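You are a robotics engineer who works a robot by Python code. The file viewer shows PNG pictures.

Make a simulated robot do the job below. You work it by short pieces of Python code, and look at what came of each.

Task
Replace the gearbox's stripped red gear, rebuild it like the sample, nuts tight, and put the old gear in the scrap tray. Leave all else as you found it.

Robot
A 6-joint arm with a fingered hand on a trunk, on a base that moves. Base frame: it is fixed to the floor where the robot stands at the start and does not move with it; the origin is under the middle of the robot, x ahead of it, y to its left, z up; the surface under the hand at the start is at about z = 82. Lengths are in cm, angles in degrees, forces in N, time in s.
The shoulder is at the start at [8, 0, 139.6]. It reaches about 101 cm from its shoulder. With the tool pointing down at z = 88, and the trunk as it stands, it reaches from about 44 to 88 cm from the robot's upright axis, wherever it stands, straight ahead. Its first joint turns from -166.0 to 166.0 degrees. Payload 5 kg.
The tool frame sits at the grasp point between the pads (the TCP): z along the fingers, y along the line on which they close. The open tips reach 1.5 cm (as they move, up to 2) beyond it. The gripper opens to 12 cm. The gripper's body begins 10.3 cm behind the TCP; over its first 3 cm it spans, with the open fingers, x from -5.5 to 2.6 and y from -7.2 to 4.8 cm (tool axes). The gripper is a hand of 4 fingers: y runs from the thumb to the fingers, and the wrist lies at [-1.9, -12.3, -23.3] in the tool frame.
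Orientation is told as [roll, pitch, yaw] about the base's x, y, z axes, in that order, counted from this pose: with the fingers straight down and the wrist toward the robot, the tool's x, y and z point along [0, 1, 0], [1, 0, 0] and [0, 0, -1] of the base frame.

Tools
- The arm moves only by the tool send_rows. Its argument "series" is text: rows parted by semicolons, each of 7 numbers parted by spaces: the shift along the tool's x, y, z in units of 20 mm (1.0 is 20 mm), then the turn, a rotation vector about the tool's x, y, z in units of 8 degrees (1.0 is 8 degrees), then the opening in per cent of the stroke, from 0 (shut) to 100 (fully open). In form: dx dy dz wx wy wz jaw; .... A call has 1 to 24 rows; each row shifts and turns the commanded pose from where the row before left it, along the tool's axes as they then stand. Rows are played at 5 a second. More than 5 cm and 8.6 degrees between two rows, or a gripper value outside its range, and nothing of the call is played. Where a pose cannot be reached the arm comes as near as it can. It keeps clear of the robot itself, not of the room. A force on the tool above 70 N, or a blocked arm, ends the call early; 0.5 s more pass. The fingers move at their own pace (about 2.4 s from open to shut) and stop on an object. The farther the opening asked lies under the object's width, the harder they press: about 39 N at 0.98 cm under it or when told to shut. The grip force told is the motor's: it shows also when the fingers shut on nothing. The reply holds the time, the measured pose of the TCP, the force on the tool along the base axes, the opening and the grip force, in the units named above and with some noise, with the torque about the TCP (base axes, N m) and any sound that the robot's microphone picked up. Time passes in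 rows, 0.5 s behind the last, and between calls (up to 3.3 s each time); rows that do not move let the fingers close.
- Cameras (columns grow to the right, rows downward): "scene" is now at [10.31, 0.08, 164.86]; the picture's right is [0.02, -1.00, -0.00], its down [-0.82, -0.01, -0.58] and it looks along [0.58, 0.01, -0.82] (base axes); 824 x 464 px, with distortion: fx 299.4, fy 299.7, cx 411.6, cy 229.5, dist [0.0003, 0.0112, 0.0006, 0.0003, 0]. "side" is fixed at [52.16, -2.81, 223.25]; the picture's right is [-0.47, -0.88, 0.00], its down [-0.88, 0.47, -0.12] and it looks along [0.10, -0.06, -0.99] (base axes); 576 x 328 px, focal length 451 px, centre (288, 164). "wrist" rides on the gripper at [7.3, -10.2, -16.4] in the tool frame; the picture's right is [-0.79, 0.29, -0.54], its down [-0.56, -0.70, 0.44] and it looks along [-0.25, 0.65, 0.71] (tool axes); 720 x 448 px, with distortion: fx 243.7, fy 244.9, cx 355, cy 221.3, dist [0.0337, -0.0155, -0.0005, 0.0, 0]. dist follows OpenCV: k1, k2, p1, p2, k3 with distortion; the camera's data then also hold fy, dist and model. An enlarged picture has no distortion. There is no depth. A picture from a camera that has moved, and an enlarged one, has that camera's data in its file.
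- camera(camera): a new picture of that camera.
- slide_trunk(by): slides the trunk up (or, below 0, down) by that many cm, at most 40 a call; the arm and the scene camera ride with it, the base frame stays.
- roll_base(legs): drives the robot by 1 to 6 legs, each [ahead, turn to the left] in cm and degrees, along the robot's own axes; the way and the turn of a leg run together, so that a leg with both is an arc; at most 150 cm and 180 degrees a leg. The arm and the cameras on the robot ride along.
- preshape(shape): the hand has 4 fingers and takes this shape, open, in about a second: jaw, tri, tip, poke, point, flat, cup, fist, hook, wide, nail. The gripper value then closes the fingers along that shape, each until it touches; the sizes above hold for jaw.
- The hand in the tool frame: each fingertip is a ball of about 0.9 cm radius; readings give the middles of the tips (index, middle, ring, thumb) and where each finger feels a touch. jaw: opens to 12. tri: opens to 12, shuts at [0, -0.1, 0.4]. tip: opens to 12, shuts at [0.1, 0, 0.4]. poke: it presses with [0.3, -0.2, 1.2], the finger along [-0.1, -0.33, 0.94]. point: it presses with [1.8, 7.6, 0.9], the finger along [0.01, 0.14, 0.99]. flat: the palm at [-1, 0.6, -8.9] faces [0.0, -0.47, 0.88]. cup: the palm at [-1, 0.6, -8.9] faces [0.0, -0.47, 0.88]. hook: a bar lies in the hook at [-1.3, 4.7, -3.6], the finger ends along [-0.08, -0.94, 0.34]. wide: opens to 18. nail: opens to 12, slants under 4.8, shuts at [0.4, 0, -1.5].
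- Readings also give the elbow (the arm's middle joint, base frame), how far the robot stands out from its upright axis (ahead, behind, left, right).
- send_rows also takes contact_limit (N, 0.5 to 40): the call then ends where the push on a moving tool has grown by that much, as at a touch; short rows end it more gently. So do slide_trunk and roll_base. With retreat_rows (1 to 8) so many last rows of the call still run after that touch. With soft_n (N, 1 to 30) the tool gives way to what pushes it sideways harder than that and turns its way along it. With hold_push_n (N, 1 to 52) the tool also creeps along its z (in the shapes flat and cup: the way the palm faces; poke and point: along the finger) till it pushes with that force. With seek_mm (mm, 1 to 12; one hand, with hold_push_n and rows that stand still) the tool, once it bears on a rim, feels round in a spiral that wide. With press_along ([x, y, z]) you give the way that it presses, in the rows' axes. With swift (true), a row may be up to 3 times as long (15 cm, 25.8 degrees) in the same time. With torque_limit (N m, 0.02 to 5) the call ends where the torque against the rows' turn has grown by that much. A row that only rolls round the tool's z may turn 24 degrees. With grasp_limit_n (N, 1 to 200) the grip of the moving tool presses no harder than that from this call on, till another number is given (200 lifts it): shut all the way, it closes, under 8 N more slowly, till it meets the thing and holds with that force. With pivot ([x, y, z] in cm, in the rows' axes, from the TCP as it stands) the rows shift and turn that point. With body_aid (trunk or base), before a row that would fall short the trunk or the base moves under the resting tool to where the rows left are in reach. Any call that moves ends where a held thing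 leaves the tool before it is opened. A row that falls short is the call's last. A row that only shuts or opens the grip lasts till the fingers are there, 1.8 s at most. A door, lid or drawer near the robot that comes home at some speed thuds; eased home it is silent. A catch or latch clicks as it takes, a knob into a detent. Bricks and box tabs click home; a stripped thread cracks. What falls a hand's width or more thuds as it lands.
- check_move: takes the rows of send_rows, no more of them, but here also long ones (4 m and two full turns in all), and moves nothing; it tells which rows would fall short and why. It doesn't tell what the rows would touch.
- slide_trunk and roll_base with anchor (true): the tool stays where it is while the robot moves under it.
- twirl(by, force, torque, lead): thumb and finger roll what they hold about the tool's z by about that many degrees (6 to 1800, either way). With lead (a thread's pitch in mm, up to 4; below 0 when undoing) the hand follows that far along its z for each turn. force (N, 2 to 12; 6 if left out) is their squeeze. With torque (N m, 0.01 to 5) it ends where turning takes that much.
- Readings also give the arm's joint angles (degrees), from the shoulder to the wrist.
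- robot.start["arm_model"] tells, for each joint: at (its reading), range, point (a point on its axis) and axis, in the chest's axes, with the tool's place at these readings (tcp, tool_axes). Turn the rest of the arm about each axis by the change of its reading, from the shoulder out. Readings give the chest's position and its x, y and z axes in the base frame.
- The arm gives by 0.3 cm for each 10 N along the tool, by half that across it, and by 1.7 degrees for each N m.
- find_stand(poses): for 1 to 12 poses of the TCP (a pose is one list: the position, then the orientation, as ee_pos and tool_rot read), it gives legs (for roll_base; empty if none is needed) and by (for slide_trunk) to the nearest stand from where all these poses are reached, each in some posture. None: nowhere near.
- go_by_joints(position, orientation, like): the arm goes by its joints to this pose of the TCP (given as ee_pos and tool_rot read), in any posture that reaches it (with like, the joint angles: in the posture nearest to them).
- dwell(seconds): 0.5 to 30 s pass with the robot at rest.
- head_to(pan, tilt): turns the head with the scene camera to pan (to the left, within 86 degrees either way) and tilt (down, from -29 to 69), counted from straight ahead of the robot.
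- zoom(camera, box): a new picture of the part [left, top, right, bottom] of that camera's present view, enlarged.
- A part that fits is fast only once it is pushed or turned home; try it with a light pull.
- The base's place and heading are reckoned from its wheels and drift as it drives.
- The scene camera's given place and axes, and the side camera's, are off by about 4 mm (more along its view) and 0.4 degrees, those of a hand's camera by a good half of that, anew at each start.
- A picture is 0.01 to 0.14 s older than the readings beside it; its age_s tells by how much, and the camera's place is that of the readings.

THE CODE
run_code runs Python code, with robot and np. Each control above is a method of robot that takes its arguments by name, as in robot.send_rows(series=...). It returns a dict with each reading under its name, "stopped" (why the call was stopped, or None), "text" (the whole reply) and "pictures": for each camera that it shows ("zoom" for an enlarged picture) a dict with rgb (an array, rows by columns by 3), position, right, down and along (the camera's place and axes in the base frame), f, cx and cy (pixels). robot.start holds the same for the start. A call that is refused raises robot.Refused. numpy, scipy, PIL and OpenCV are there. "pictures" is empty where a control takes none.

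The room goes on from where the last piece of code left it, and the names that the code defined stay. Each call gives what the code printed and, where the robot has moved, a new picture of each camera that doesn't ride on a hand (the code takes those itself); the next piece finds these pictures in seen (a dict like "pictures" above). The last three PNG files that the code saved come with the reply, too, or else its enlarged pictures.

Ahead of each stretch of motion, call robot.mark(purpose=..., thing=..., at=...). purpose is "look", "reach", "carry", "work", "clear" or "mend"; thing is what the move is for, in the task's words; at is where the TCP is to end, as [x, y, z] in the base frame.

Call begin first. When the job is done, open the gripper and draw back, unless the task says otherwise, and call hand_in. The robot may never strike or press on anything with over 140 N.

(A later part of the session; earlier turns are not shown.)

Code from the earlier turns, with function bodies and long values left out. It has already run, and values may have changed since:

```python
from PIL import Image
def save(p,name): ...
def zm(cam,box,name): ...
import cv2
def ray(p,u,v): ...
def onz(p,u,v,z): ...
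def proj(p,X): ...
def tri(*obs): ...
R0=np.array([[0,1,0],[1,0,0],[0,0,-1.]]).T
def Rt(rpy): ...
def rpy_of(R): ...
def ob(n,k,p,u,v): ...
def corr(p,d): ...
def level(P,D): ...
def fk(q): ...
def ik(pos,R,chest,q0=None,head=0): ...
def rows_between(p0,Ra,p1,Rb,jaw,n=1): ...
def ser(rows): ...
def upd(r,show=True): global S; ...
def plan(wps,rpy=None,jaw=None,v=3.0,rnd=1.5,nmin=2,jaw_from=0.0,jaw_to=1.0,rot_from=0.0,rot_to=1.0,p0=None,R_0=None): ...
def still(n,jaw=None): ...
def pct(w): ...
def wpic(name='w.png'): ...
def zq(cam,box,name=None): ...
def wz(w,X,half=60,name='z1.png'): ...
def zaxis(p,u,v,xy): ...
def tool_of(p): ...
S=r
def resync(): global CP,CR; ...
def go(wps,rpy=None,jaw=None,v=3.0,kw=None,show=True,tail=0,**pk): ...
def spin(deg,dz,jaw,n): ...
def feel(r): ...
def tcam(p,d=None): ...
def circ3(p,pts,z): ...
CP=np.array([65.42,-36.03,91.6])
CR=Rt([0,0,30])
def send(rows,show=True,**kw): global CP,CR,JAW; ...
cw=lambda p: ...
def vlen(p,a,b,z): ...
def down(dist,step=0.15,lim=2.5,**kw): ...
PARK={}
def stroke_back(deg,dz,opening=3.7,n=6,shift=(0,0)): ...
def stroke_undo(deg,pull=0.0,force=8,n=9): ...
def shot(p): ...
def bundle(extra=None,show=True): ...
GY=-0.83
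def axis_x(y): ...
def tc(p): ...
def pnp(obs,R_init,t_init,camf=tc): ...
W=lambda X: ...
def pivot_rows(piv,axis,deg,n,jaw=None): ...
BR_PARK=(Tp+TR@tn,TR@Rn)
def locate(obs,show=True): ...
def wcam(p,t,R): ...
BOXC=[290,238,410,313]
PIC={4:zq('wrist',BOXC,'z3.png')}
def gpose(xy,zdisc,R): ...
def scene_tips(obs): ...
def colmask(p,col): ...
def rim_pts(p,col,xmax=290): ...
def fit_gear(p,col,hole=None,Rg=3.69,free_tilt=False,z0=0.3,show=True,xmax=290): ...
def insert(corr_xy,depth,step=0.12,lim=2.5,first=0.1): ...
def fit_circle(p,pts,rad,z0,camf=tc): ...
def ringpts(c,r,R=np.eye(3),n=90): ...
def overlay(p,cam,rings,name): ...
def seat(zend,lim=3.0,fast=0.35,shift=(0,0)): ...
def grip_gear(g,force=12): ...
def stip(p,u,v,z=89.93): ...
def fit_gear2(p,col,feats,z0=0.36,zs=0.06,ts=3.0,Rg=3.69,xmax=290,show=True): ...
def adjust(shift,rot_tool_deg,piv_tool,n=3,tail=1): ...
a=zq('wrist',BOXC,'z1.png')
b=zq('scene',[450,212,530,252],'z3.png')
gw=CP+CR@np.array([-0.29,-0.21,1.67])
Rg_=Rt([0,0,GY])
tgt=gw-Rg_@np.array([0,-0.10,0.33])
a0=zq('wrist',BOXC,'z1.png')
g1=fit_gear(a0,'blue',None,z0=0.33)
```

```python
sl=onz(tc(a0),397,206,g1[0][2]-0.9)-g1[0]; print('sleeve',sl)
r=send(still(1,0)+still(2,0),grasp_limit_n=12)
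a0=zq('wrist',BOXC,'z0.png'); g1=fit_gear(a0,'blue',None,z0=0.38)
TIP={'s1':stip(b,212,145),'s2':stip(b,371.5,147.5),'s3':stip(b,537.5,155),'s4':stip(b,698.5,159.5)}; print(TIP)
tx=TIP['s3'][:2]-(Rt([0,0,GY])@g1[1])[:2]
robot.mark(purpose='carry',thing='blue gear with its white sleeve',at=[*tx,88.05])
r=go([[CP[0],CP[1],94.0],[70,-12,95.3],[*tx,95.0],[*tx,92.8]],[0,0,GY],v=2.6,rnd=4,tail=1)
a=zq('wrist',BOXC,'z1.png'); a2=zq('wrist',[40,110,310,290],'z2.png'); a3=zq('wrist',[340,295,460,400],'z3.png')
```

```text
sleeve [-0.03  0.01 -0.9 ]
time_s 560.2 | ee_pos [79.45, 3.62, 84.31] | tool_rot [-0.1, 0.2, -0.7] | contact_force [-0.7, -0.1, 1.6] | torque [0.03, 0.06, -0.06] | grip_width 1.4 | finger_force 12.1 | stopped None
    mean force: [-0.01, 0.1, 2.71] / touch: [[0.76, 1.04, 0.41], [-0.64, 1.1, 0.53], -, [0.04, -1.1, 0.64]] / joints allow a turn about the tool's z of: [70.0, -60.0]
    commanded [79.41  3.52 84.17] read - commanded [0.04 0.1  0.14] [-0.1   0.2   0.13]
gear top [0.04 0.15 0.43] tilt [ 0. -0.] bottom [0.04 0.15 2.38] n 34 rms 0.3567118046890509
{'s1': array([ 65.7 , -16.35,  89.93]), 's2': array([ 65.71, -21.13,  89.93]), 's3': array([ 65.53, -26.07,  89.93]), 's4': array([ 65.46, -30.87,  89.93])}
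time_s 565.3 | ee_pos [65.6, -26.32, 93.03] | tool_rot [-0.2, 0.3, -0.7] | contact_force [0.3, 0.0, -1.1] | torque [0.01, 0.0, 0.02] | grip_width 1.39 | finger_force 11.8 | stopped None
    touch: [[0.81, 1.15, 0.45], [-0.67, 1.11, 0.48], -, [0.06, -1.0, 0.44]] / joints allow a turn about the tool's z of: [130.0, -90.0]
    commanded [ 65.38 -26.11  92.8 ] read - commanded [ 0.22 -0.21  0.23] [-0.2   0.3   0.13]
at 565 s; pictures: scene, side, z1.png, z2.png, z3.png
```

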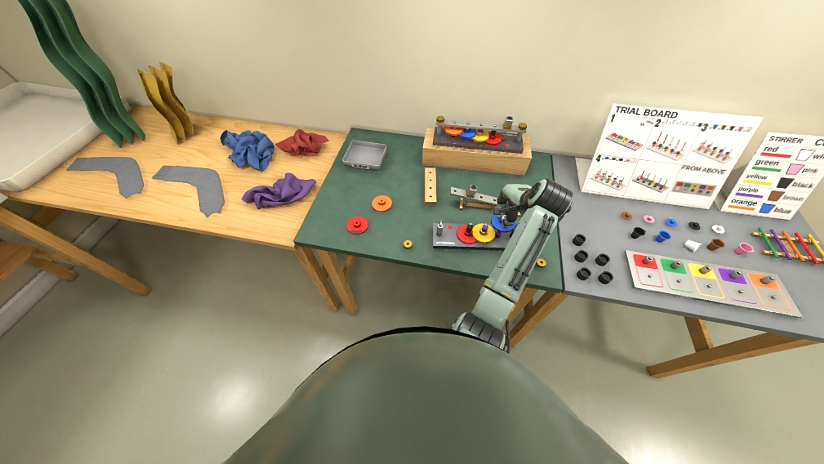

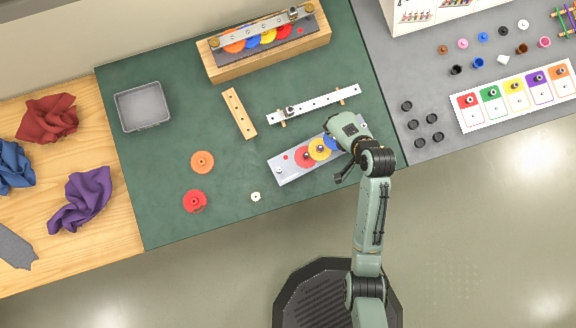

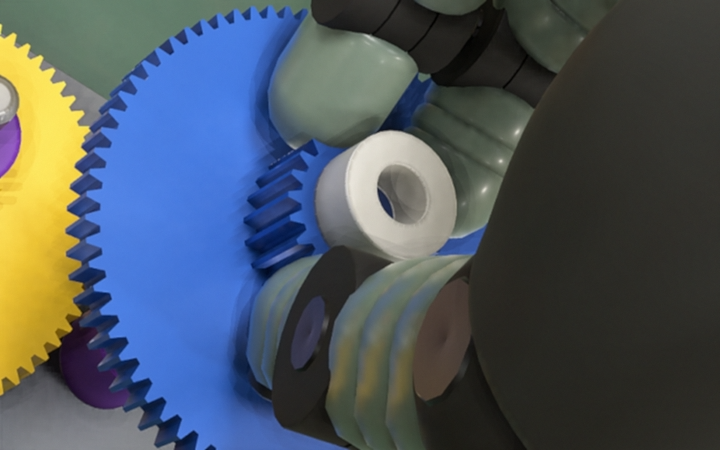

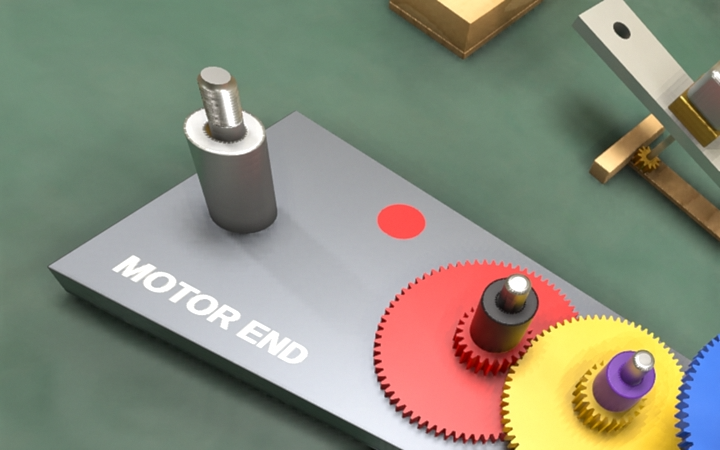

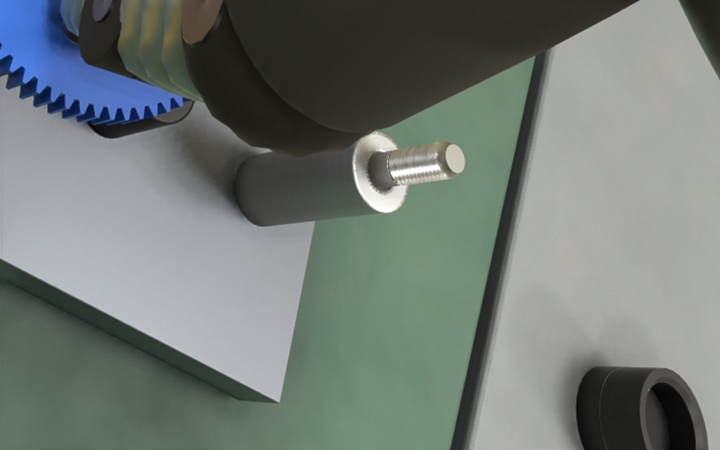

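```python
gt,gb,tl=fit_gear2(a,'blue',[(sl,(403,195))],z0=0.41)
t,R=locate([(a2,215.5,74.5,'studL'),(a2,48.5,267,'baseFL'),(a2,296,111,'baseBL'),(a2,517,283.5,TIP['s1']),(a2,644,359,TIP['s2']),(a3,455.5,159,'studR'),(a3,280,402,'baseFR')])
e=TIP['s3']-(t+R@gb); print('bore bottom',t+R@gb,'error',e,'axis',R@(gb-gt)/1.95)
```

```text
gear top [-0.07  0.28  0.69] tilt [-0.04  1.62] bottom [-0.02  0.28  2.64] rms 15.38 [ 4.6  -0.01  0.54 -0.03  0.  ]
located [ 65.65 -26.18  92.96] [-0.19  0.3  -0.65] minus commanded [ 0.27 -0.07  0.16] res [0.02 0.03 0.03 0.03 0.01 0.   0.01]
bore bottom [ 65.91 -26.21  90.33] error [-0.38  0.13 -0.4 ] axis [-0.    0.03 -1.  ]
at 565 s; pictures: none, as the robot has not moved
```

```python
print(rim_pts(a,'blue').astype(int).tolist())
_rim=rim_pts
def rim_pts(p,col,xmax=290):
    m=colmask(p,col); m=cv2.morphologyEx(m,cv2.MORPH_OPEN,np.ones((2,2),np.uint8))
    n,lab,st,_=cv2.connectedComponentsWithStats(m); k=lab[250,170] if lab[250,170]>0 else 1+np.argmax(st[1:,4]); m=(lab==k).astype(np.uint8)
    c=max(cv2.findContours(m,cv2.RETR_EXTERNAL,cv2.CHAIN_APPROX_NONE)[0],key=len); h=cv2.convexHull(c)[:,0,:].astype(float)-0.5
    return h[(h[:,0]<xmax)&(h[:,1]<m.shape[0]-4)&(h[:,1]>2)&(h[:,0]>2)&~((h[:,0]>190)&(h[:,1]>100))]
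print(rim_pts(a,'blue').astype(int).tolist())
gt,gb,tl=fit_gear2(a,'blue',[(sl,(403,195))],z0=0.41); fit_gear(a0,'blue',None,z0=0.38)
e=TIP['s3']-(t+R@gb); print('bore bottom',t+R@gb,'error',e,'axis',R@(gb-gt)/1.95)
```

```text
[[269, 442], [268, 445], [158, 444], [141, 427], [125, 409], [113, 389], [102, 367], [85, 325], [79, 302], [74, 278], [70, 209], [74, 187], [81, 164], [102, 108], [112, 93], [126, 77], [130, 73], [145, 59], [154, 51], [171, 38], [185, 29], [201, 21], [217, 15], [233, 11], [250, 8], [267, 7], [271, 7], [288, 8]]
[[271, 7], [288, 8], [162, 443], [143, 427], [125, 409], [113, 389], [103, 368], [85, 325], [79, 302], [75, 278], [71, 210], [71, 208], [75, 186], [81, 164], [102, 108], [112, 93], [126, 77], [130, 73], [145, 59], [154, 51], [171, 38], [185, 29], [201, 21], [217, 15], [233, 11], [250, 8], [267, 7]]
gear top [-0.08  0.28  0.68] tilt [0.08 1.51] bottom [-0.03  0.28  2.63] rms 1.14 [ 4.51  0.03  0.5   1.02 -0.07]
gear top [0.03 0.15 0.43] tilt [ 0. -0.] bottom [0.03 0.15 2.38] n 34 rms 0.35680519974719116
bore bottom [ 65.91 -26.22  90.33] error [-0.38  0.15 -0.4 ] axis [-0.01  0.02 -1.  ]
at 565 s; pictures: none, as the robot has not moved
```

```python
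print(onz(tc(a),403,195,0.43-0.9)-sl, proj(tc(a0),g1[0]+sl))
A=np.asarray(a0['rgb']).astype(np.uint8);B=np.asarray(a['rgb']).astype(np.uint8)
Image.fromarray(np.hstack([A[:,40:480],B[:,40:480]])).save('o.png')
def shift(A,B,box,m=14):
    f=lambda I:cv2.Laplacian(cv2.GaussianBlur(cv2.cvtColor(I,cv2.COLOR_RGB2GRAY).astype(np.float32),(0,0),1.5),cv2.CV_32F)
    x0,y0,x1,y1=box; T=f(A)[y0:y1,x0:x1]; xs,ys=max(0,x0-m),max(0,y0-m); Sx=f(B)[ys:y1+m,xs:x1+m]
    Rm=cv2.matchTemplate(Sx,T,cv2.TM_CCOEFF_NORMED); _,mx,_,loc=cv2.minMaxLoc(Rm); return (loc[0]+xs-x0,loc[1]+ys-y0),round(mx,2)
print([shift(A,B,bx) for bx in [(200,3,280,35),(340,130,460,230),(245,160,315,265),(65,200,110,290),(120,380,190,435)]])
```

```text
[0.02 0.11 0.43] [[402.67 192.04]]
[((-1, 1), 0.67), ((0, 1), 0.86), ((0, 2), 0.72), ((0, 2), 0.64), ((0, 2), 0.55)]
at 565 s; pictures: o.png
```

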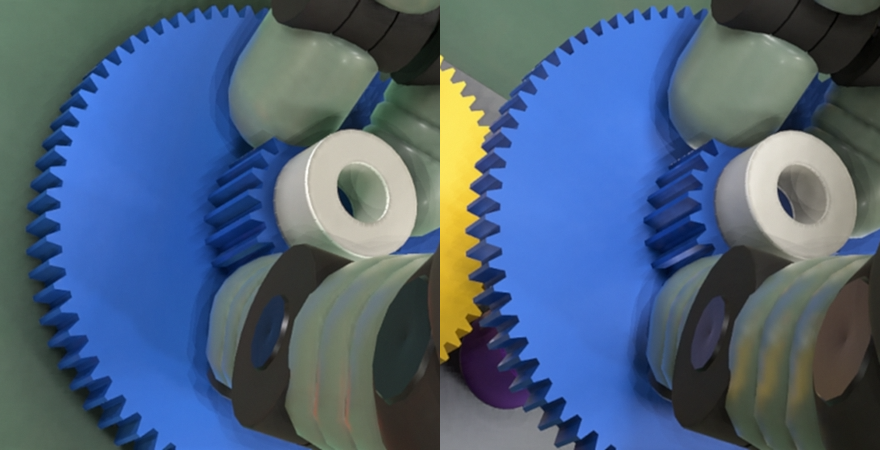

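```python
gb=np.array([0.02,0.12,2.38]); e=TIP['s3']-(t+R@gb); print(e)
robot.mark(purpose='work',thing='blue gear with its white sleeve',at=[*tx,88.05])
r=insert(e[:2],2.5,step=0.135,lim=2.5,first=0.15)
a=zq('wrist',BOXC,'z1.png')
```

```text
[-0.22  0.09 -0.65]
time_s 569.7 | ee_pos [65.34, -26.04, 90.54] | tool_rot [-0.2, 0.4, -0.7] | contact_force [-0.1, -0.4, 0.7] | torque [0.0, 0.0, 0.0] | grip_width 1.45 | finger_force 12.5 | stopped None
    mean force: [0.39, 0.02, -0.33] / touch: [[0.84, 1.09, 0.39], [-0.73, 0.97, 0.45], -, [0.03, -0.9, 0.36]] / joints allow a turn about the tool's z of: [150.0, -90.0]
    commanded [ 65.16 -26.02  90.3 ] read - commanded [ 0.18 -0.02  0.24] [-0.19  0.4   0.13]
at 570 s; pictures: scene, side, z1.png
```

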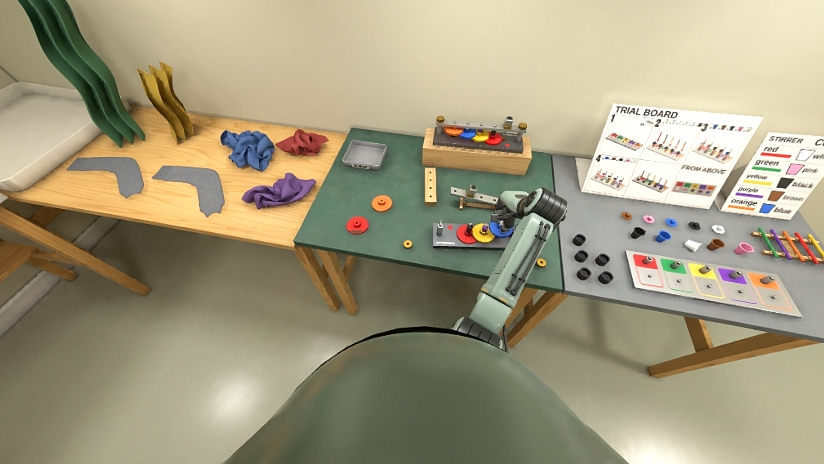

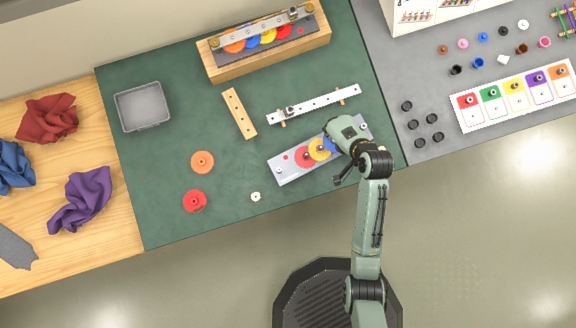

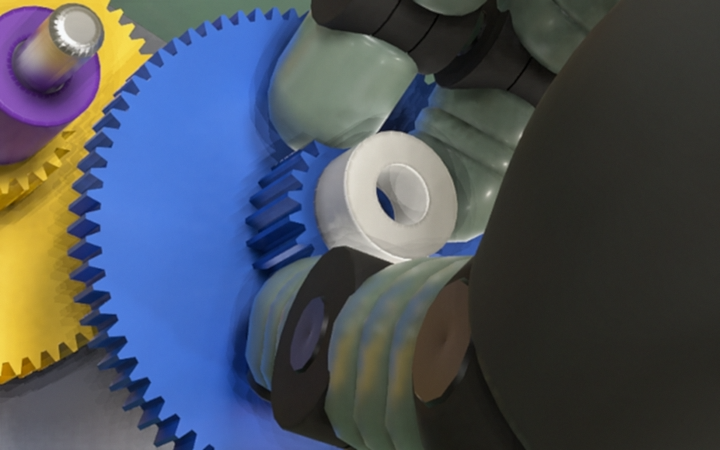

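```python
CP=CP+np.array([0.2,-0.05,0.2])
r=down(2.7,0.12,2.5)
a=zq('wrist',BOXC,'z1.png'); a2=zq('wrist',[220,190,350,300],'z2.png')
```

```text
time_s 574.9 | ee_pos [65.33, -26.16, 88.01] | tool_rot [-0.2, 0.3, -0.7] | contact_force [0.4, 0.0, 0.5] | torque [0.02, -0.01, 0.0] | grip_width 1.32 | finger_force 12.2 | stopped stopped in row 23: the force on the tool changed by as much as was asked; the commanded pose now lies on the row's line, as far along as the tool got
    touch: [[0.69, 1.06, 0.5], [-0.78, 1.08, 0.46], -, [-0.03, -0.94, 0.44]] / joints allow a turn about the tool's z of: [150.0, -80.0] / stopped in row 23: the force on the tool changed by as much as was asked; the commanded pose now lies on the row's line, as far along as the tool got
    commanded [ 65.36 -26.07  88.01] read - commanded [-0.03 -0.09 -0.  ] [-0.2   0.3   0.13]
at 575 s; pictures: scene, side, z1.png, z2.png
```

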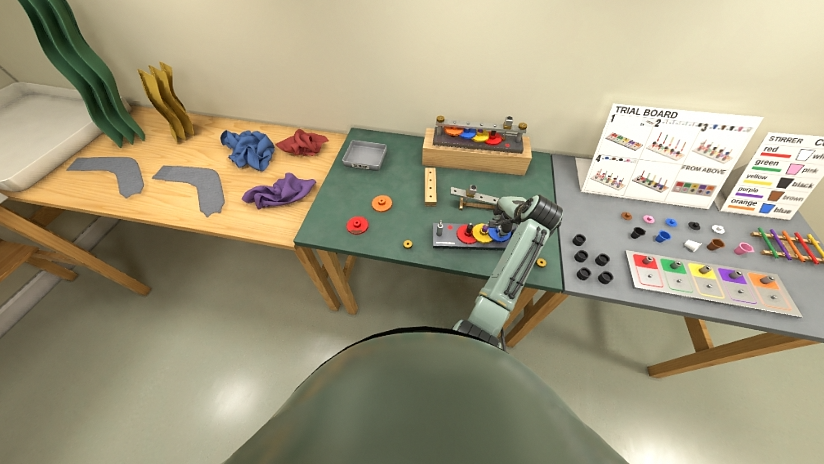

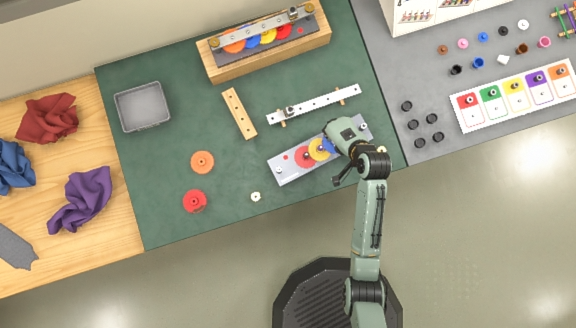

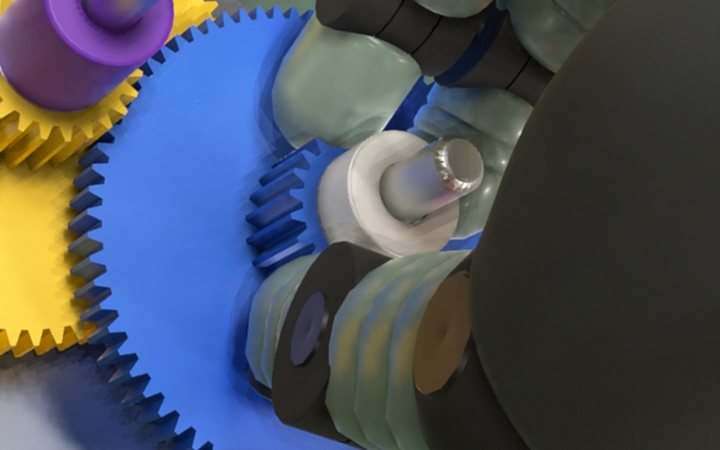

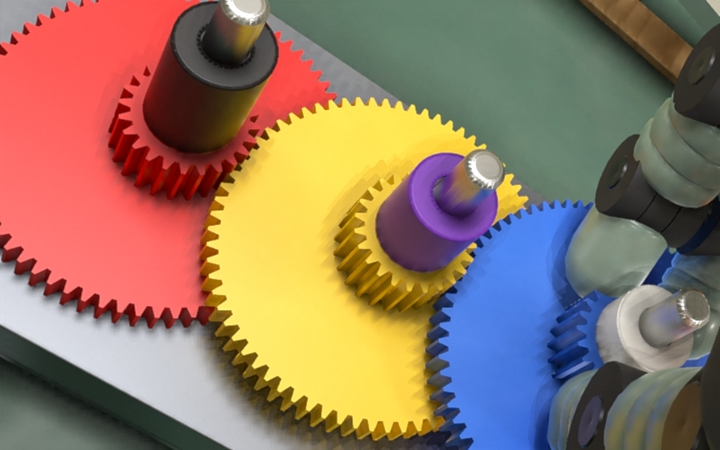

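```python
robot.mark(purpose='clear',thing='blue gear with its white sleeve',at=[65.4,-26.1,93])
send(still(1,pct(3.6)),show=False)
robot.mark(purpose='reach',thing='orange gear',at=list(PARK[4]))
r=go([[CP[0],CP[1],94.3],[70,-12,94.5],[*PARK[4][:2],92],[*PARK[4][:2],85.3]],[0,-0.3,GY],pct(3.7),v=3.4,rnd=3,tail=1,rot_from=0.2)
a=zq('wrist',BOXC,'z1.png')
g=fit_gear(a,'orange',None,z0=1.4)
b=zq('scene',[450,212,530,252],'z3.png')
```

```text
time_s 582.0 | ee_pos [79.23, 13.05, 85.04] | tool_rot [-0.3, -0.1, -0.7] | contact_force [-0.1, 0.1, 0.2] | torque [-0.02, -0.02, -0.01] | grip_width 3.67 | finger_force 0.1 | stopped None
    joints allow a turn about the tool's z of: [60.0, -60.0]
    commanded [79.5 13.  85.3] read - commanded [-0.27  0.05 -0.26] [-0.3   0.21  0.13]
gear top [-0.03  0.36  1.22] tilt [-0.  0.] bottom [-0.03  0.36  3.17] n 32 rms 0.459412428731225
at 582 s; pictures: scene, side, z1.png, z3.png
```

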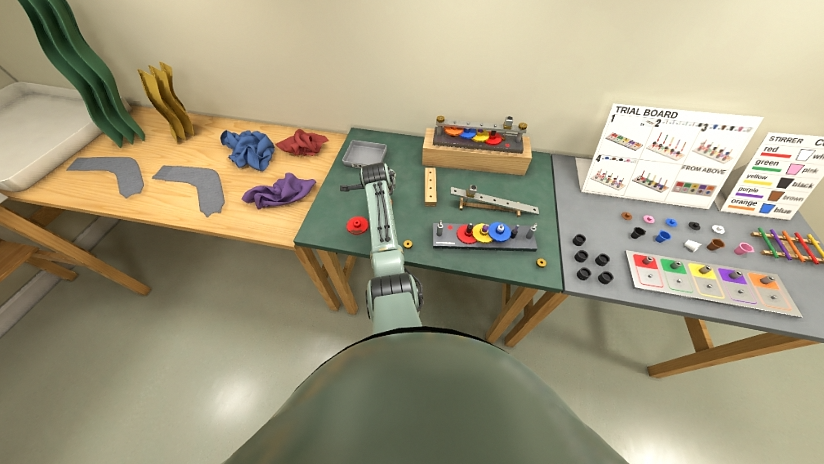

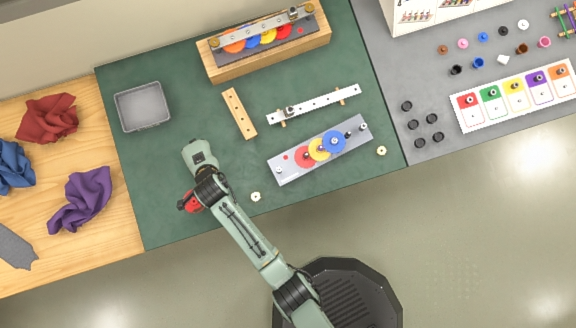

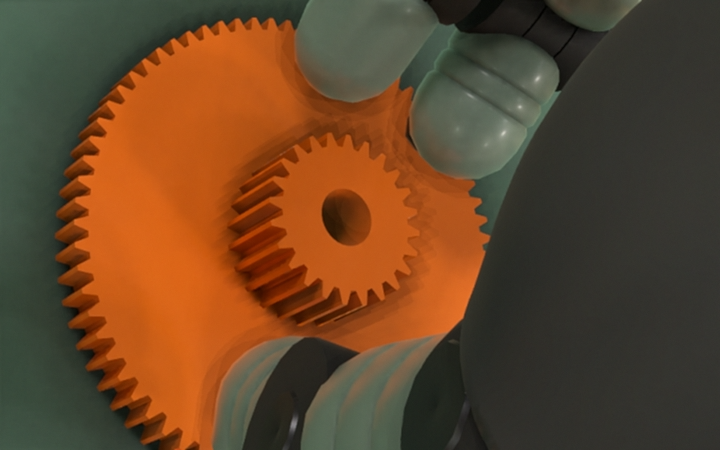

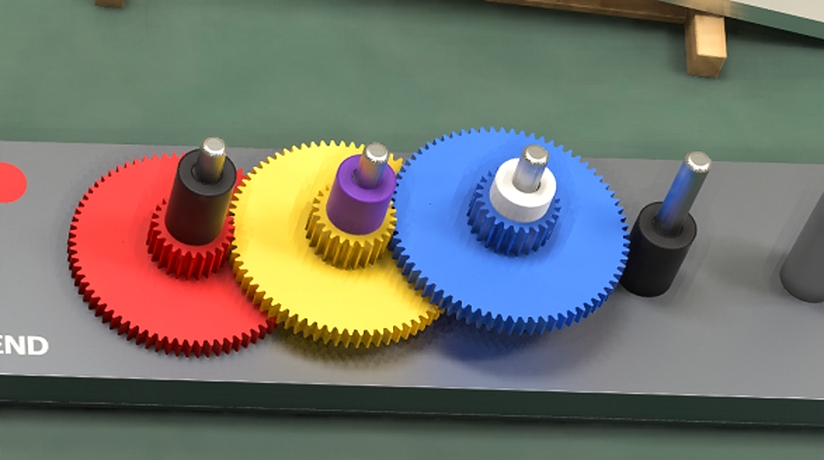

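```python
g=fit_gear(a,'orange',(346.5,217.5),z0=1.2)
gw=CP+CR@g[0]; tgt=gw-CR@np.array([0.02,-0.03,0.35]); print(tgt)
r=go([tgt],None,pct(3.4),v=0.8,nmin=3,show=False)
r=send(still(1,0)+still(2,0),grasp_limit_n=13)
a0=zq('wrist',BOXC,'z0.png'); g1=fit_gear(a0,'orange',None,z0=0.35)
TIP={'s1':stip(b,213.5,146),'s2':stip(b,376.5,151),'s3':stip(b,535.5,152.5),'s4':stip(b,698.5,159.5)}; print(TIP)
```

```text
gear top [-0.02  0.33  1.17] tilt [-0.  0.] bottom [-0.02  0.33  3.12] n 32 rms 0.4541189849347327
[79.87 12.95 84.48]
time_s 584.8 | ee_pos [79.57, 12.86, 84.22] | tool_rot [-0.3, -0.1, -0.7] | contact_force [-0.1, 0.3, -0.1] | torque [0.0, 0.0, -0.01] | grip_width 1.38 | finger_force 10.3 | stopped None
    mean force: [0.15, -0.14, 0.39] / touch: [[0.64, 0.95, 0.46], [-0.78, 0.89, 0.44], -, [0.1, -1.22, 0.4]] / joints allow a turn about the tool's z of: [60.0, -60.0]
    commanded [79.87 12.95 84.48] read - commanded [-0.3  -0.09 -0.26] [-0.3   0.21  0.13]
gear top [ 0.02 -0.12  0.34] tilt [-0. -0.] bottom [ 0.02 -0.12  2.29] n 29 rms 0.4181929177392377
{'s1': array([ 65.68, -16.38,  89.93]), 's2': array([ 65.59, -21.25,  89.93]), 's3': array([ 65.64, -26.01,  89.93]), 's4': array([ 65.48, -30.86,  89.93])}
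at 585 s; pictures: scene, side, z0.png
```

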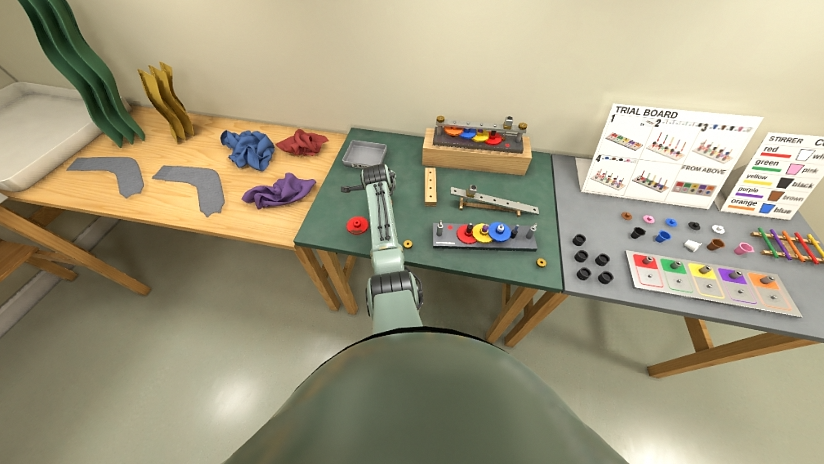

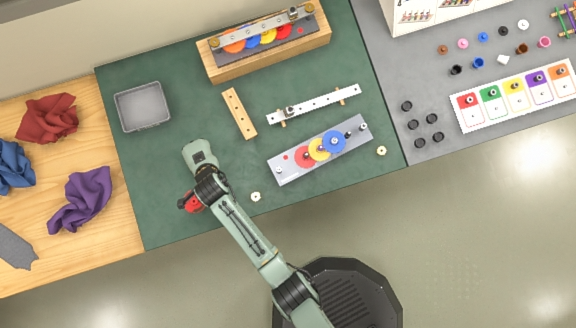

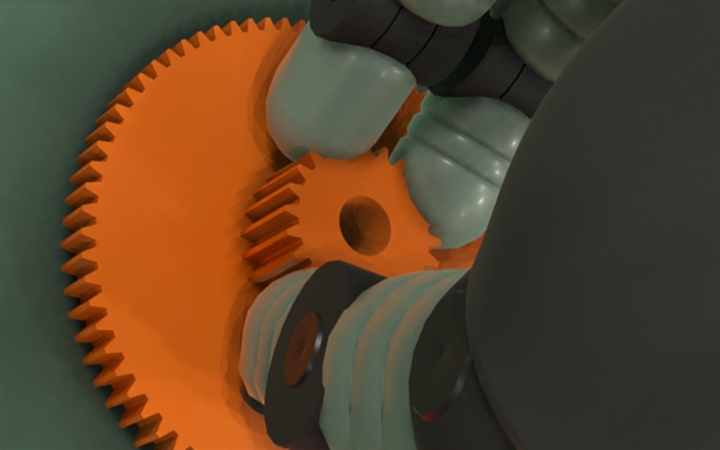

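```python
CP=CP+np.array([-0.22,-0.03,-0.22]); CR=Rt(S['tool_rot'])
tx=TIP['s4'][:2]-(Rt([0,0,GY])@g1[1])[:2]
robot.mark(purpose='carry',thing='orange gear',at=[*tx,88.95])
r=go([[CP[0],CP[1],93.0],[70,-14,95.3],[*tx,95.2],[*tx,92.8]],[0,0,GY],v=3.2,rnd=4,tail=1)
a=zq('wrist',BOXC,'z1.png'); a2=zq('wrist',[0,75,300,275],'z2.png'); a3=zq('wrist',[290,300,400,390],'z3.png')
```

```text
time_s 589.9 | ee_pos [65.82, -31.1, 92.77] | tool_rot [-0.3, -0.1, -0.7] | contact_force [-0.1, -0.3, -0.2] | torque [0.01, -0.03, 0.02] | grip_width 1.3 | finger_force 13.1 | stopped None
    touch: [[0.71, 0.87, 0.41], [-0.75, 0.87, 0.43], -, [0.11, -1.08, 0.35]] / joints allow a turn about the tool's z of: [150.0, -70.0]
    commanded [ 65.6  -30.88  92.8 ] read - commanded [ 0.22 -0.22 -0.03] [-0.3  -0.1   0.13]
at 590 s; pictures: scene, side, z1.png, z2.png, z3.png
```

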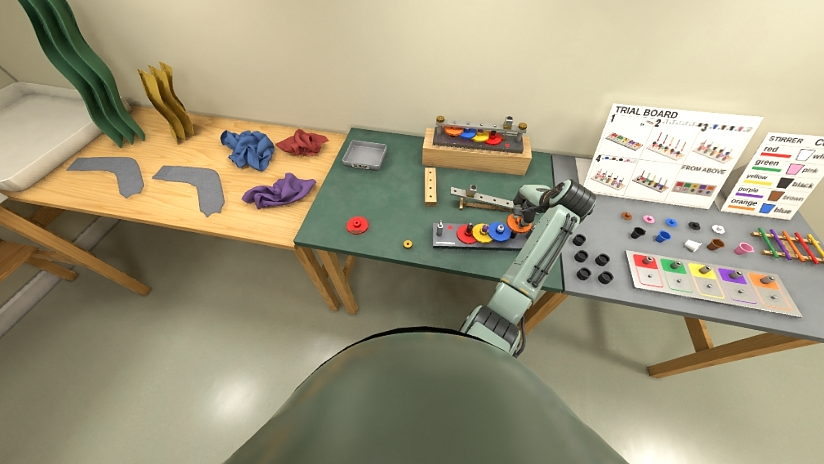

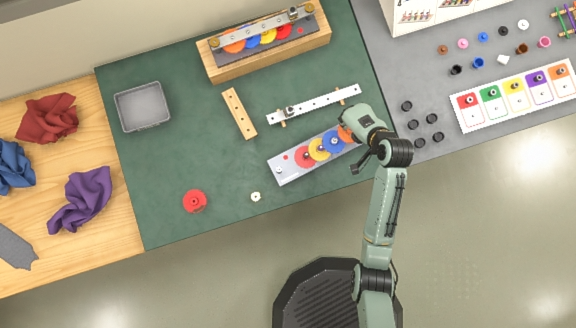

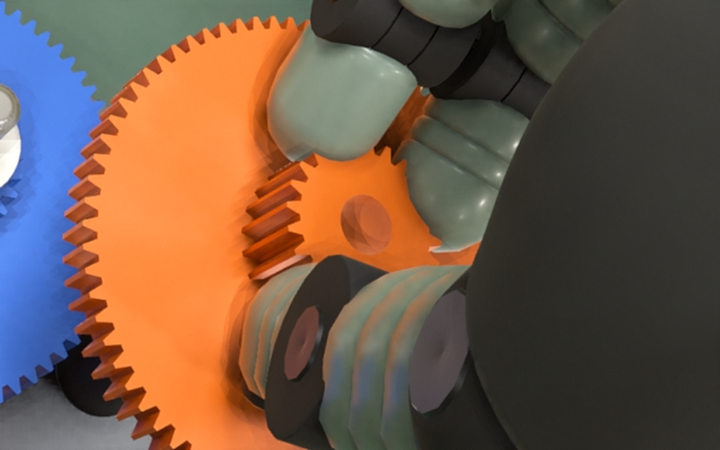

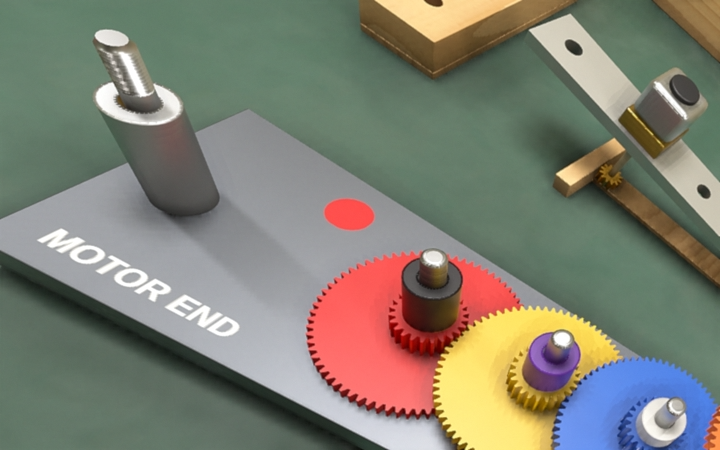

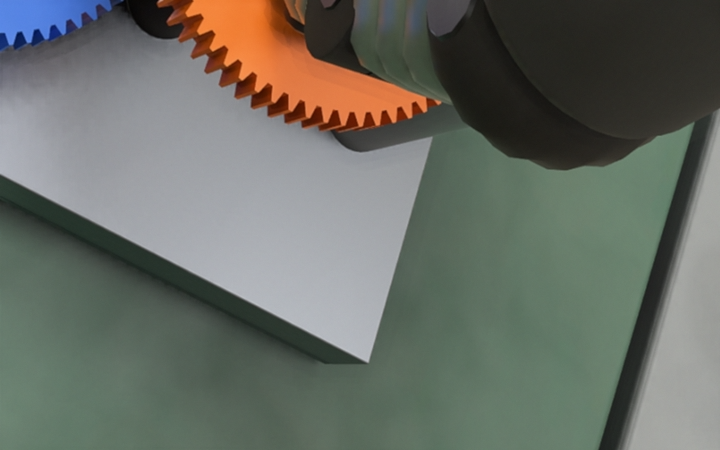

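```python
gt,gb,tl=fit_gear2(a,'orange',[((0,0,0),(366,223))],z0=0.34,ts=1.5)
t,R=locate([(a2,111,37.5,'studL'),(a2,249,109,'baseBL'),(a2,434,257,TIP['s1']),(a2,563,338.5,TIP['s2']),(a2,677,406,TIP['s3']),(a3,369,362,'baseFR')])
e=TIP['s4']-(t+R@gb); print('bore bottom',t+R@gb,'error',e,'axis',R@(gb-gt)/1.95)
if np.linalg.norm(e[:2])<0.45 and e[2]<-0.25:
    robot.mark(purpose='work',thing='orange gear',at=[*tx,88.95])
    r=insert(e[:2],2.0,step=0.135,lim=2.5,first=0.1)
    a=zq('wrist',BOXC,'z1.png')
```

```text
gear top [-0.01 -0.05  0.39] tilt [ 0.48 -0.28] bottom [-0.02 -0.06  2.34] rms 1.23 [ 0.77  0.32 -0.19  0.93  0.88]
located [ 65.78 -30.99  92.78] [-0.31  0.19 -0.65] minus commanded [ 0.18 -0.11 -0.02] res [0.01 0.02 0.02 0.02 0.03 0.02]
bore bottom [ 65.71 -31.02  90.44] error [-0.23  0.17 -0.51] axis [-0.01 -0.01 -1.  ]
time_s 591.9 | ee_pos [65.42, -30.67, 92.25] | tool_rot [0.2, 0.0, -0.6] | contact_force [0.1, 0.2, 0.6] | torque [0.0, 0.01, -0.02] | grip_width 1.34 | finger_force 13.3 | stopped stopped in row 7: the force on the tool changed by as much as was asked; the commanded pose now lies on the row's line, as far along as the tool got
    touch: [[0.74, 0.92, 0.45], [-0.85, 0.96, 0.58], -, [0.13, -1.15, 0.47]] / joints allow a turn about the tool's z of: [150.0, -70.0] / stopped in row 7: the force on the tool changed by as much as was asked; the commanded pose now lies on the row's line, as far along as the tool got
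    commanded [ 65.37 -30.71  92.25] read - commanded [ 0.05  0.04 -0.  ] [ 0.2  -0.    0.23]
at 592 s; pictures: scene, side, z1.png
```

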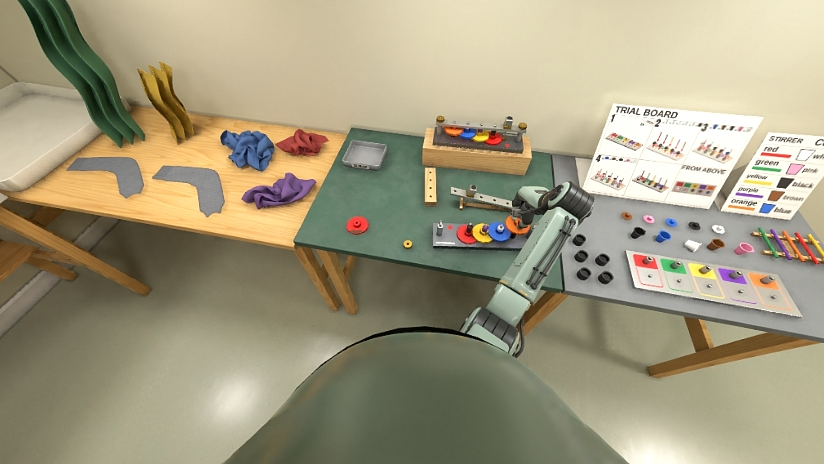

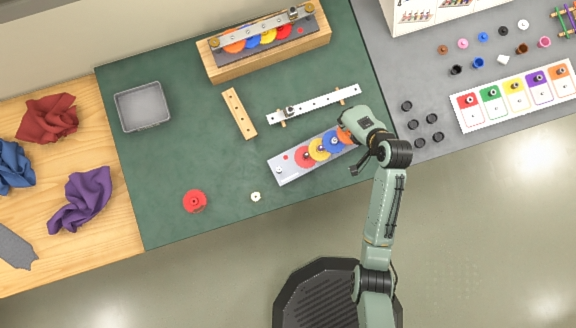

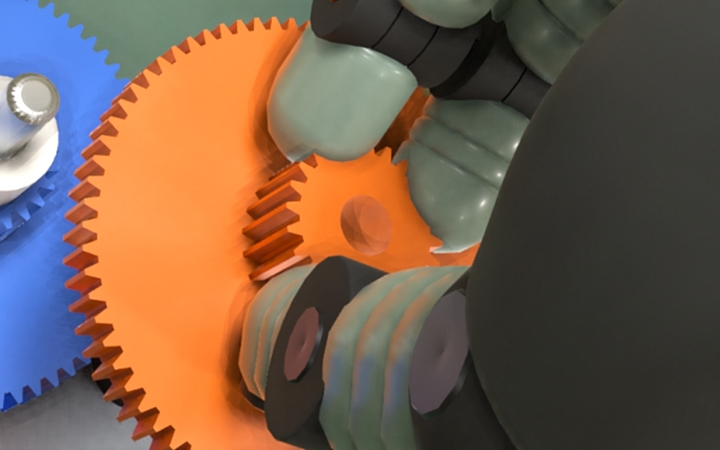

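```python
a2=zq('wrist',[0,75,300,275],'z2.png'); a3=zq('wrist',[290,300,400,390],'z3.png')
```

```text
at 592 s; pictures: z2.png, z3.png
```

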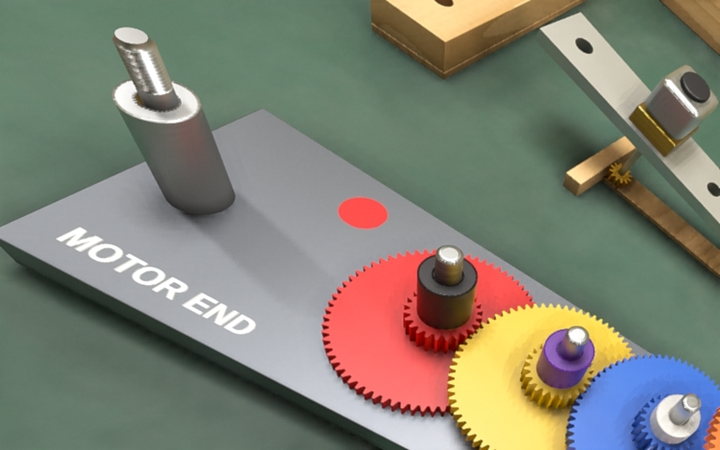

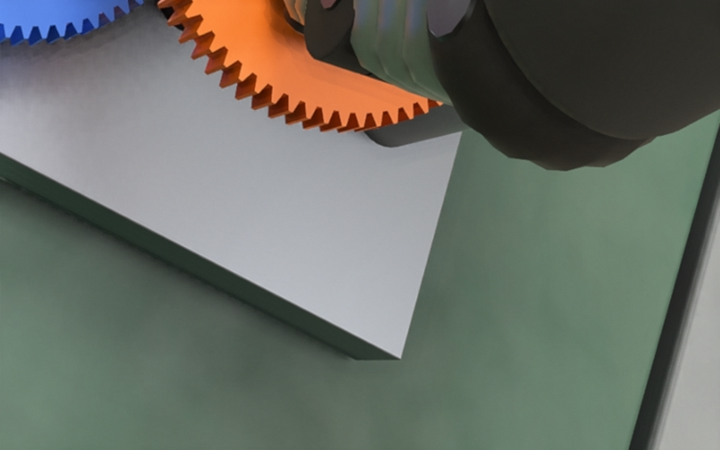

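```python
t,R=locate([(a2,131,35,'studL'),(a2,263,109,'baseBL'),(a2,449.5,253.5,TIP['s1']),(a2,578,335,TIP['s2']),(a,35.5,96.5,TIP['s3']),(a3,401,359,'baseFR')])
e=TIP['s4']-(t+R@gb); print('bore bottom',t+R@gb,'error',e,'axis',R@(gb-gt)/1.95)
```

```text
located [ 65.56 -30.64  92.32] [ 0.12  0.08 -0.63] minus commanded [0.19 0.07 0.07] res [0.   0.01 0.02 0.02 0.01 0.01]
bore bottom [ 65.49 -30.66  89.98] error [-0.01 -0.2  -0.05] axis [-0.01 -0.   -1.  ]
at 592 s; pictures: none, as the robot has not moved
```

```python
def track(pa,pb,uv,h=22,m=40):
    f=lambda p:cv2.GaussianBlur(cv2.cvtColor(np.asarray(p['rgb']).astype(np.uint8),cv2.COLOR_RGB2GRAY).astype(np.float32),(0,0),1.0)
    A=cv2.copyMakeBorder(f(pa),80,80,80,80,cv2.BORDER_REPLICATE);B=cv2.copyMakeBorder(f(pb),80,80,80,80,cv2.BORDER_REPLICATE)
    u,v=int(round(uv[0]))+80,int(round(uv[1]))+80
    Rm=cv2.matchTemplate(B[v-h-m:v+h+m+1,u-h-m:u+h+m+1],A[v-h:v+h+1,u-h:u+h+1],cv2.TM_CCOEFF_NORMED); _,mx,_,(x,y)=cv2.minMaxLoc(Rm)
    sub=lambda a,b,c:0 if a-2*b+c==0 else 0.5*(a-c)/(a-2*b+c)
    dx=sub(*Rm[y,x-1:x+2]) if 0<x<2*m else 0; dy=sub(*Rm[y-1:y+2,x]) if 0<y<2*m else 0
    return uv[0]+x-m+dx,uv[1]+y-m+dy,mx
def relocate(obs,boxes):
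    """take the same zooms again and follow the landmarks; boxes: list of (old picture, box)"""
    new={id(p):zq('wrist',bx) for p,bx in boxes}; out=[]
    for p,u,v,n in obs:
        u2,v2,q=track(p,new[id(p)],(u,v),h=14)
        if q>0.7: out.append((new[id(p)],u2,v2,n))
        else: print('lost',n,q)
    return out,[(new[id(p)],bx) for p,bx in boxes]
obs=[(a2,131,35,'studL'),(a2,263,109,'baseBL'),(a2,449.5,253.5,TIP['s1']),(a2,578,335,TIP['s2']),(a2,692,403,TIP['s3']),(a3,401,359,'baseFR')]
boxes=[(a2,[0,75,300,275]),(a3,[290,300,400,390])]
r=send(adjust([0,-0.16,0.1],np.zeros(3),gb,n=2,tail=0))
obs,boxes=relocate(obs,boxes); t,R=locate(obs); e=TIP['s4']-(t+R@gb); print('error',e)
```

```text
time_s 592.5 | ee_pos [65.48, -30.84, 92.4] | tool_rot [0.2, 0.0, -0.6] | contact_force [-0.2, -0.3, 0.1] | torque [0.0, -0.02, 0.03] | grip_width 1.34 | finger_force 12.9 | stopped None
    touch: [[0.66, 0.93, 0.31], [-0.79, 0.88, 0.4], -, [0.11, -1.04, 0.37]] / joints allow a turn about the tool's z of: [150.0, -70.0]
    commanded [ 65.37 -30.87  92.35] read - commanded [0.11 0.03 0.05] [ 0.2  -0.    0.23]
located [ 65.54 -30.74  92.39] [ 0.07  0.02 -0.67] minus commanded [0.17 0.13 0.04] res [0.   0.01 0.02 0.02 0.04 0.02]
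error [ 0.01 -0.09 -0.13]
at 593 s; pictures: scene, side, 489_zoom.png, 490_zoom.png
```

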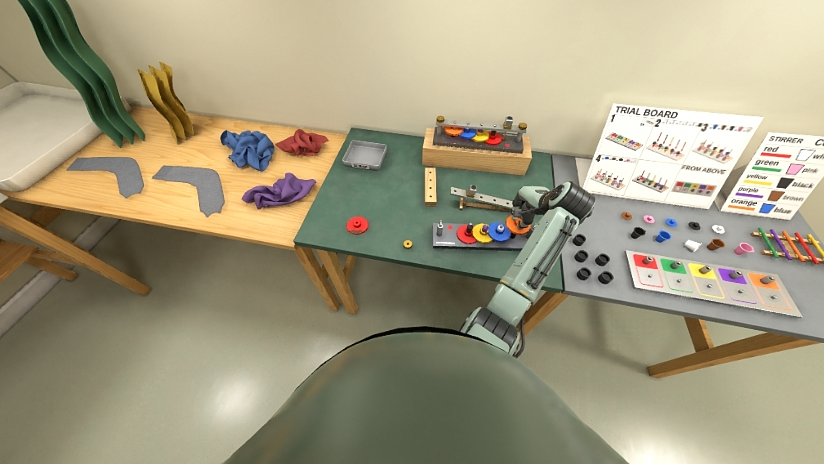

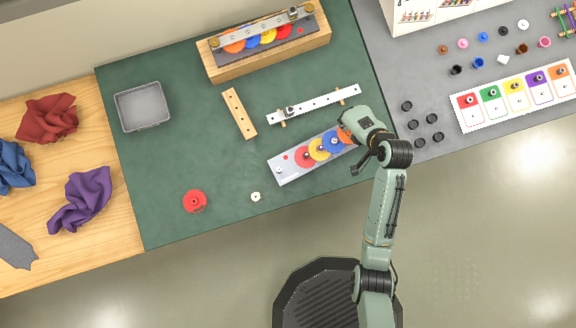

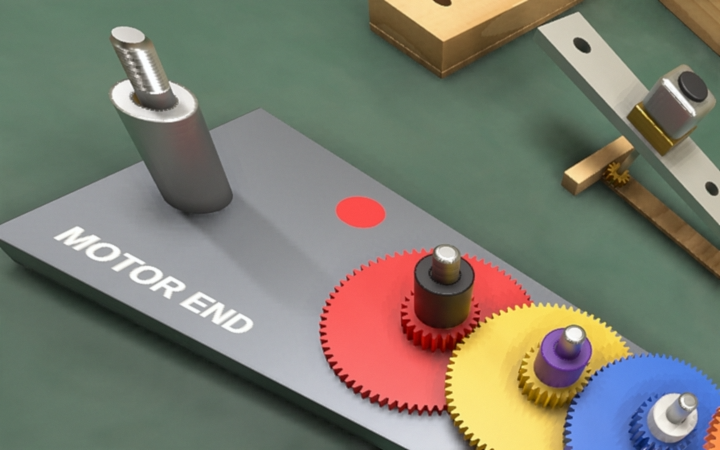

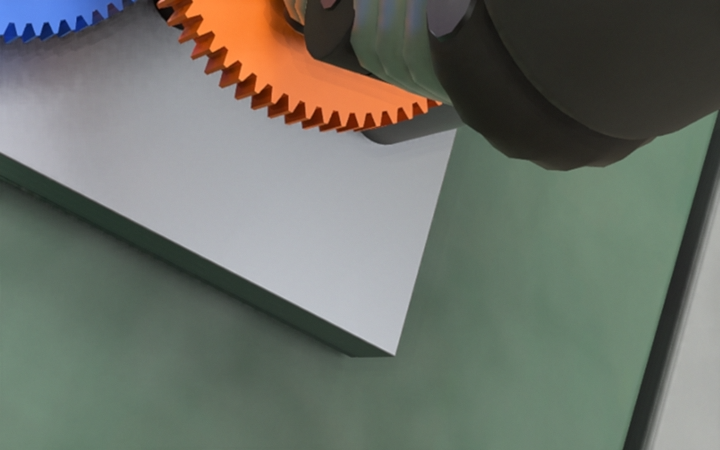

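```python
r=insert([0.0,-0.06],1.8,step=0.135,lim=2.5,first=0.0)
if not r['stopped']:
    r=down(2.0,0.12,2.5)
a=zq('wrist',BOXC,'z1.png')
```

```text
time_s 596.1 | ee_pos [65.33, -30.98, 90.59] | tool_rot [0.2, 0.0, -0.6] | contact_force [0.3, 0.4, -1.0] | torque [0.0, 0.0, 0.0] | grip_width 1.31 | finger_force 13.0 | stopped None
    mean force: [0.4, -0.07, -0.52] / touch: [[0.75, 0.96, 0.45], [-0.67, 0.9, 0.51], -, [0.03, -1.09, 0.38]] / joints allow a turn about the tool's z of: [140.0, -70.0]
    commanded [ 65.37 -30.93  90.55] read - commanded [-0.04 -0.05  0.04] [ 0.2  -0.    0.23]
time_s 599.8 | ee_pos [65.4, -30.96, 88.92] | tool_rot [0.2, 0.0, -0.6] | contact_force [0.4, 0.0, 0.5] | torque [0.02, 0.01, 0.01] | grip_width 1.24 | finger_force 13.3 | stopped stopped in row 16: the force on the tool changed by as much as was asked; the commanded pose now lies on the row's line, as far along as the tool got
    touch: [[0.78, 0.88, 0.51], [-0.71, 0.91, 0.48], -, [0.02, -1.13, 0.37]] / joints allow a turn about the tool's z of: [140.0, -70.0] / stopped in row 16: the force on the tool changed by as much as was asked; the commanded pose now lies on the row's line, as far along as the tool got
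    commanded [ 65.37 -30.93  88.92] read - commanded [ 0.03 -0.03 -0.  ] [ 0.2  -0.    0.23]
at 600 s; pictures: scene, side, z1.png
```

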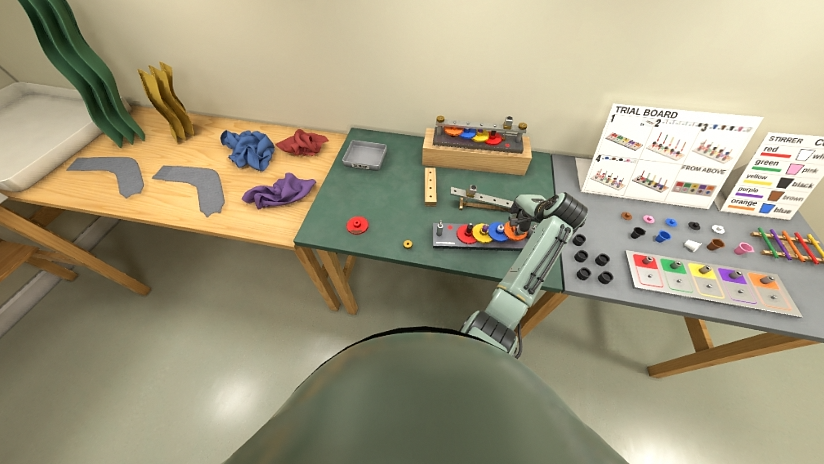

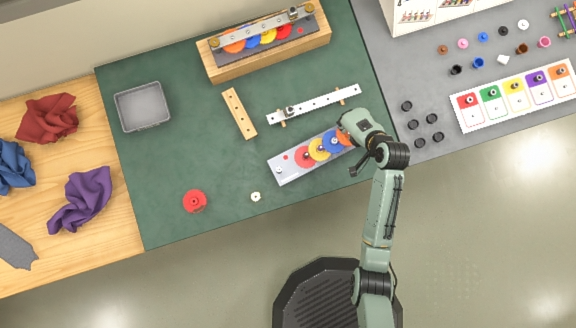

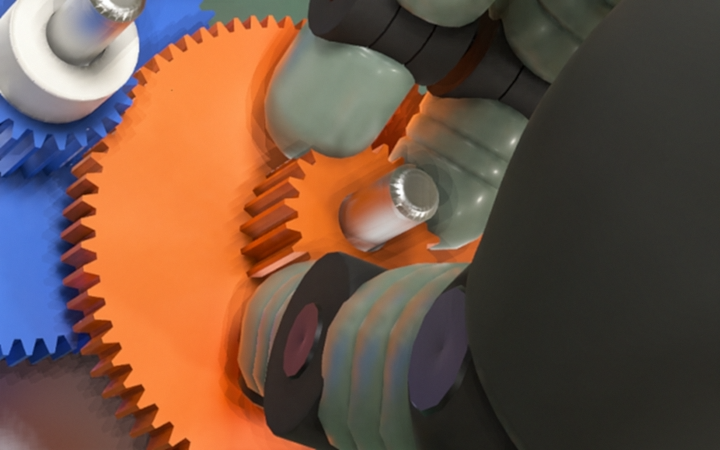

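```python
robot.mark(purpose='clear',thing='orange gear',at=[65.4,-30.9,93])
send(still(1,pct(3.6)),show=False)
Rb=BR_PARK[1]; Rgt=Rb@R0; gp=BR_PARK[0]+Rb@np.array([0,1.8,0.0]); print(gp,rpy_of(Rgt))
pre=gp-Rgt[:,2]*2.2
rows=plan([[CP[0],CP[1],94.0],gp-Rgt[:,2]*7,pre],rpy_of(Rgt),pct(4.6),2.4,rnd=3,rot_from=0.2,rot_to=0.85,p0=CP,R_0=CR)
print(robot.check_move(series=ser(rows+[np.r_[0,0,1.1,0,0,0,40]]))['text'][:300])
```

```text
[ 79.05 -25.    86.17] [11.59 -0.27 -5.8 ]
every row is in reach
fingertips at the last pose, as now bent (base frame): [[81.9, -23.9, 86.0], [81.7, -26.2, 85.5], [77.8, -29.4, 92.0], [76.1, -24.6, 85.8]]
at 601 s; pictures: scene, side
```

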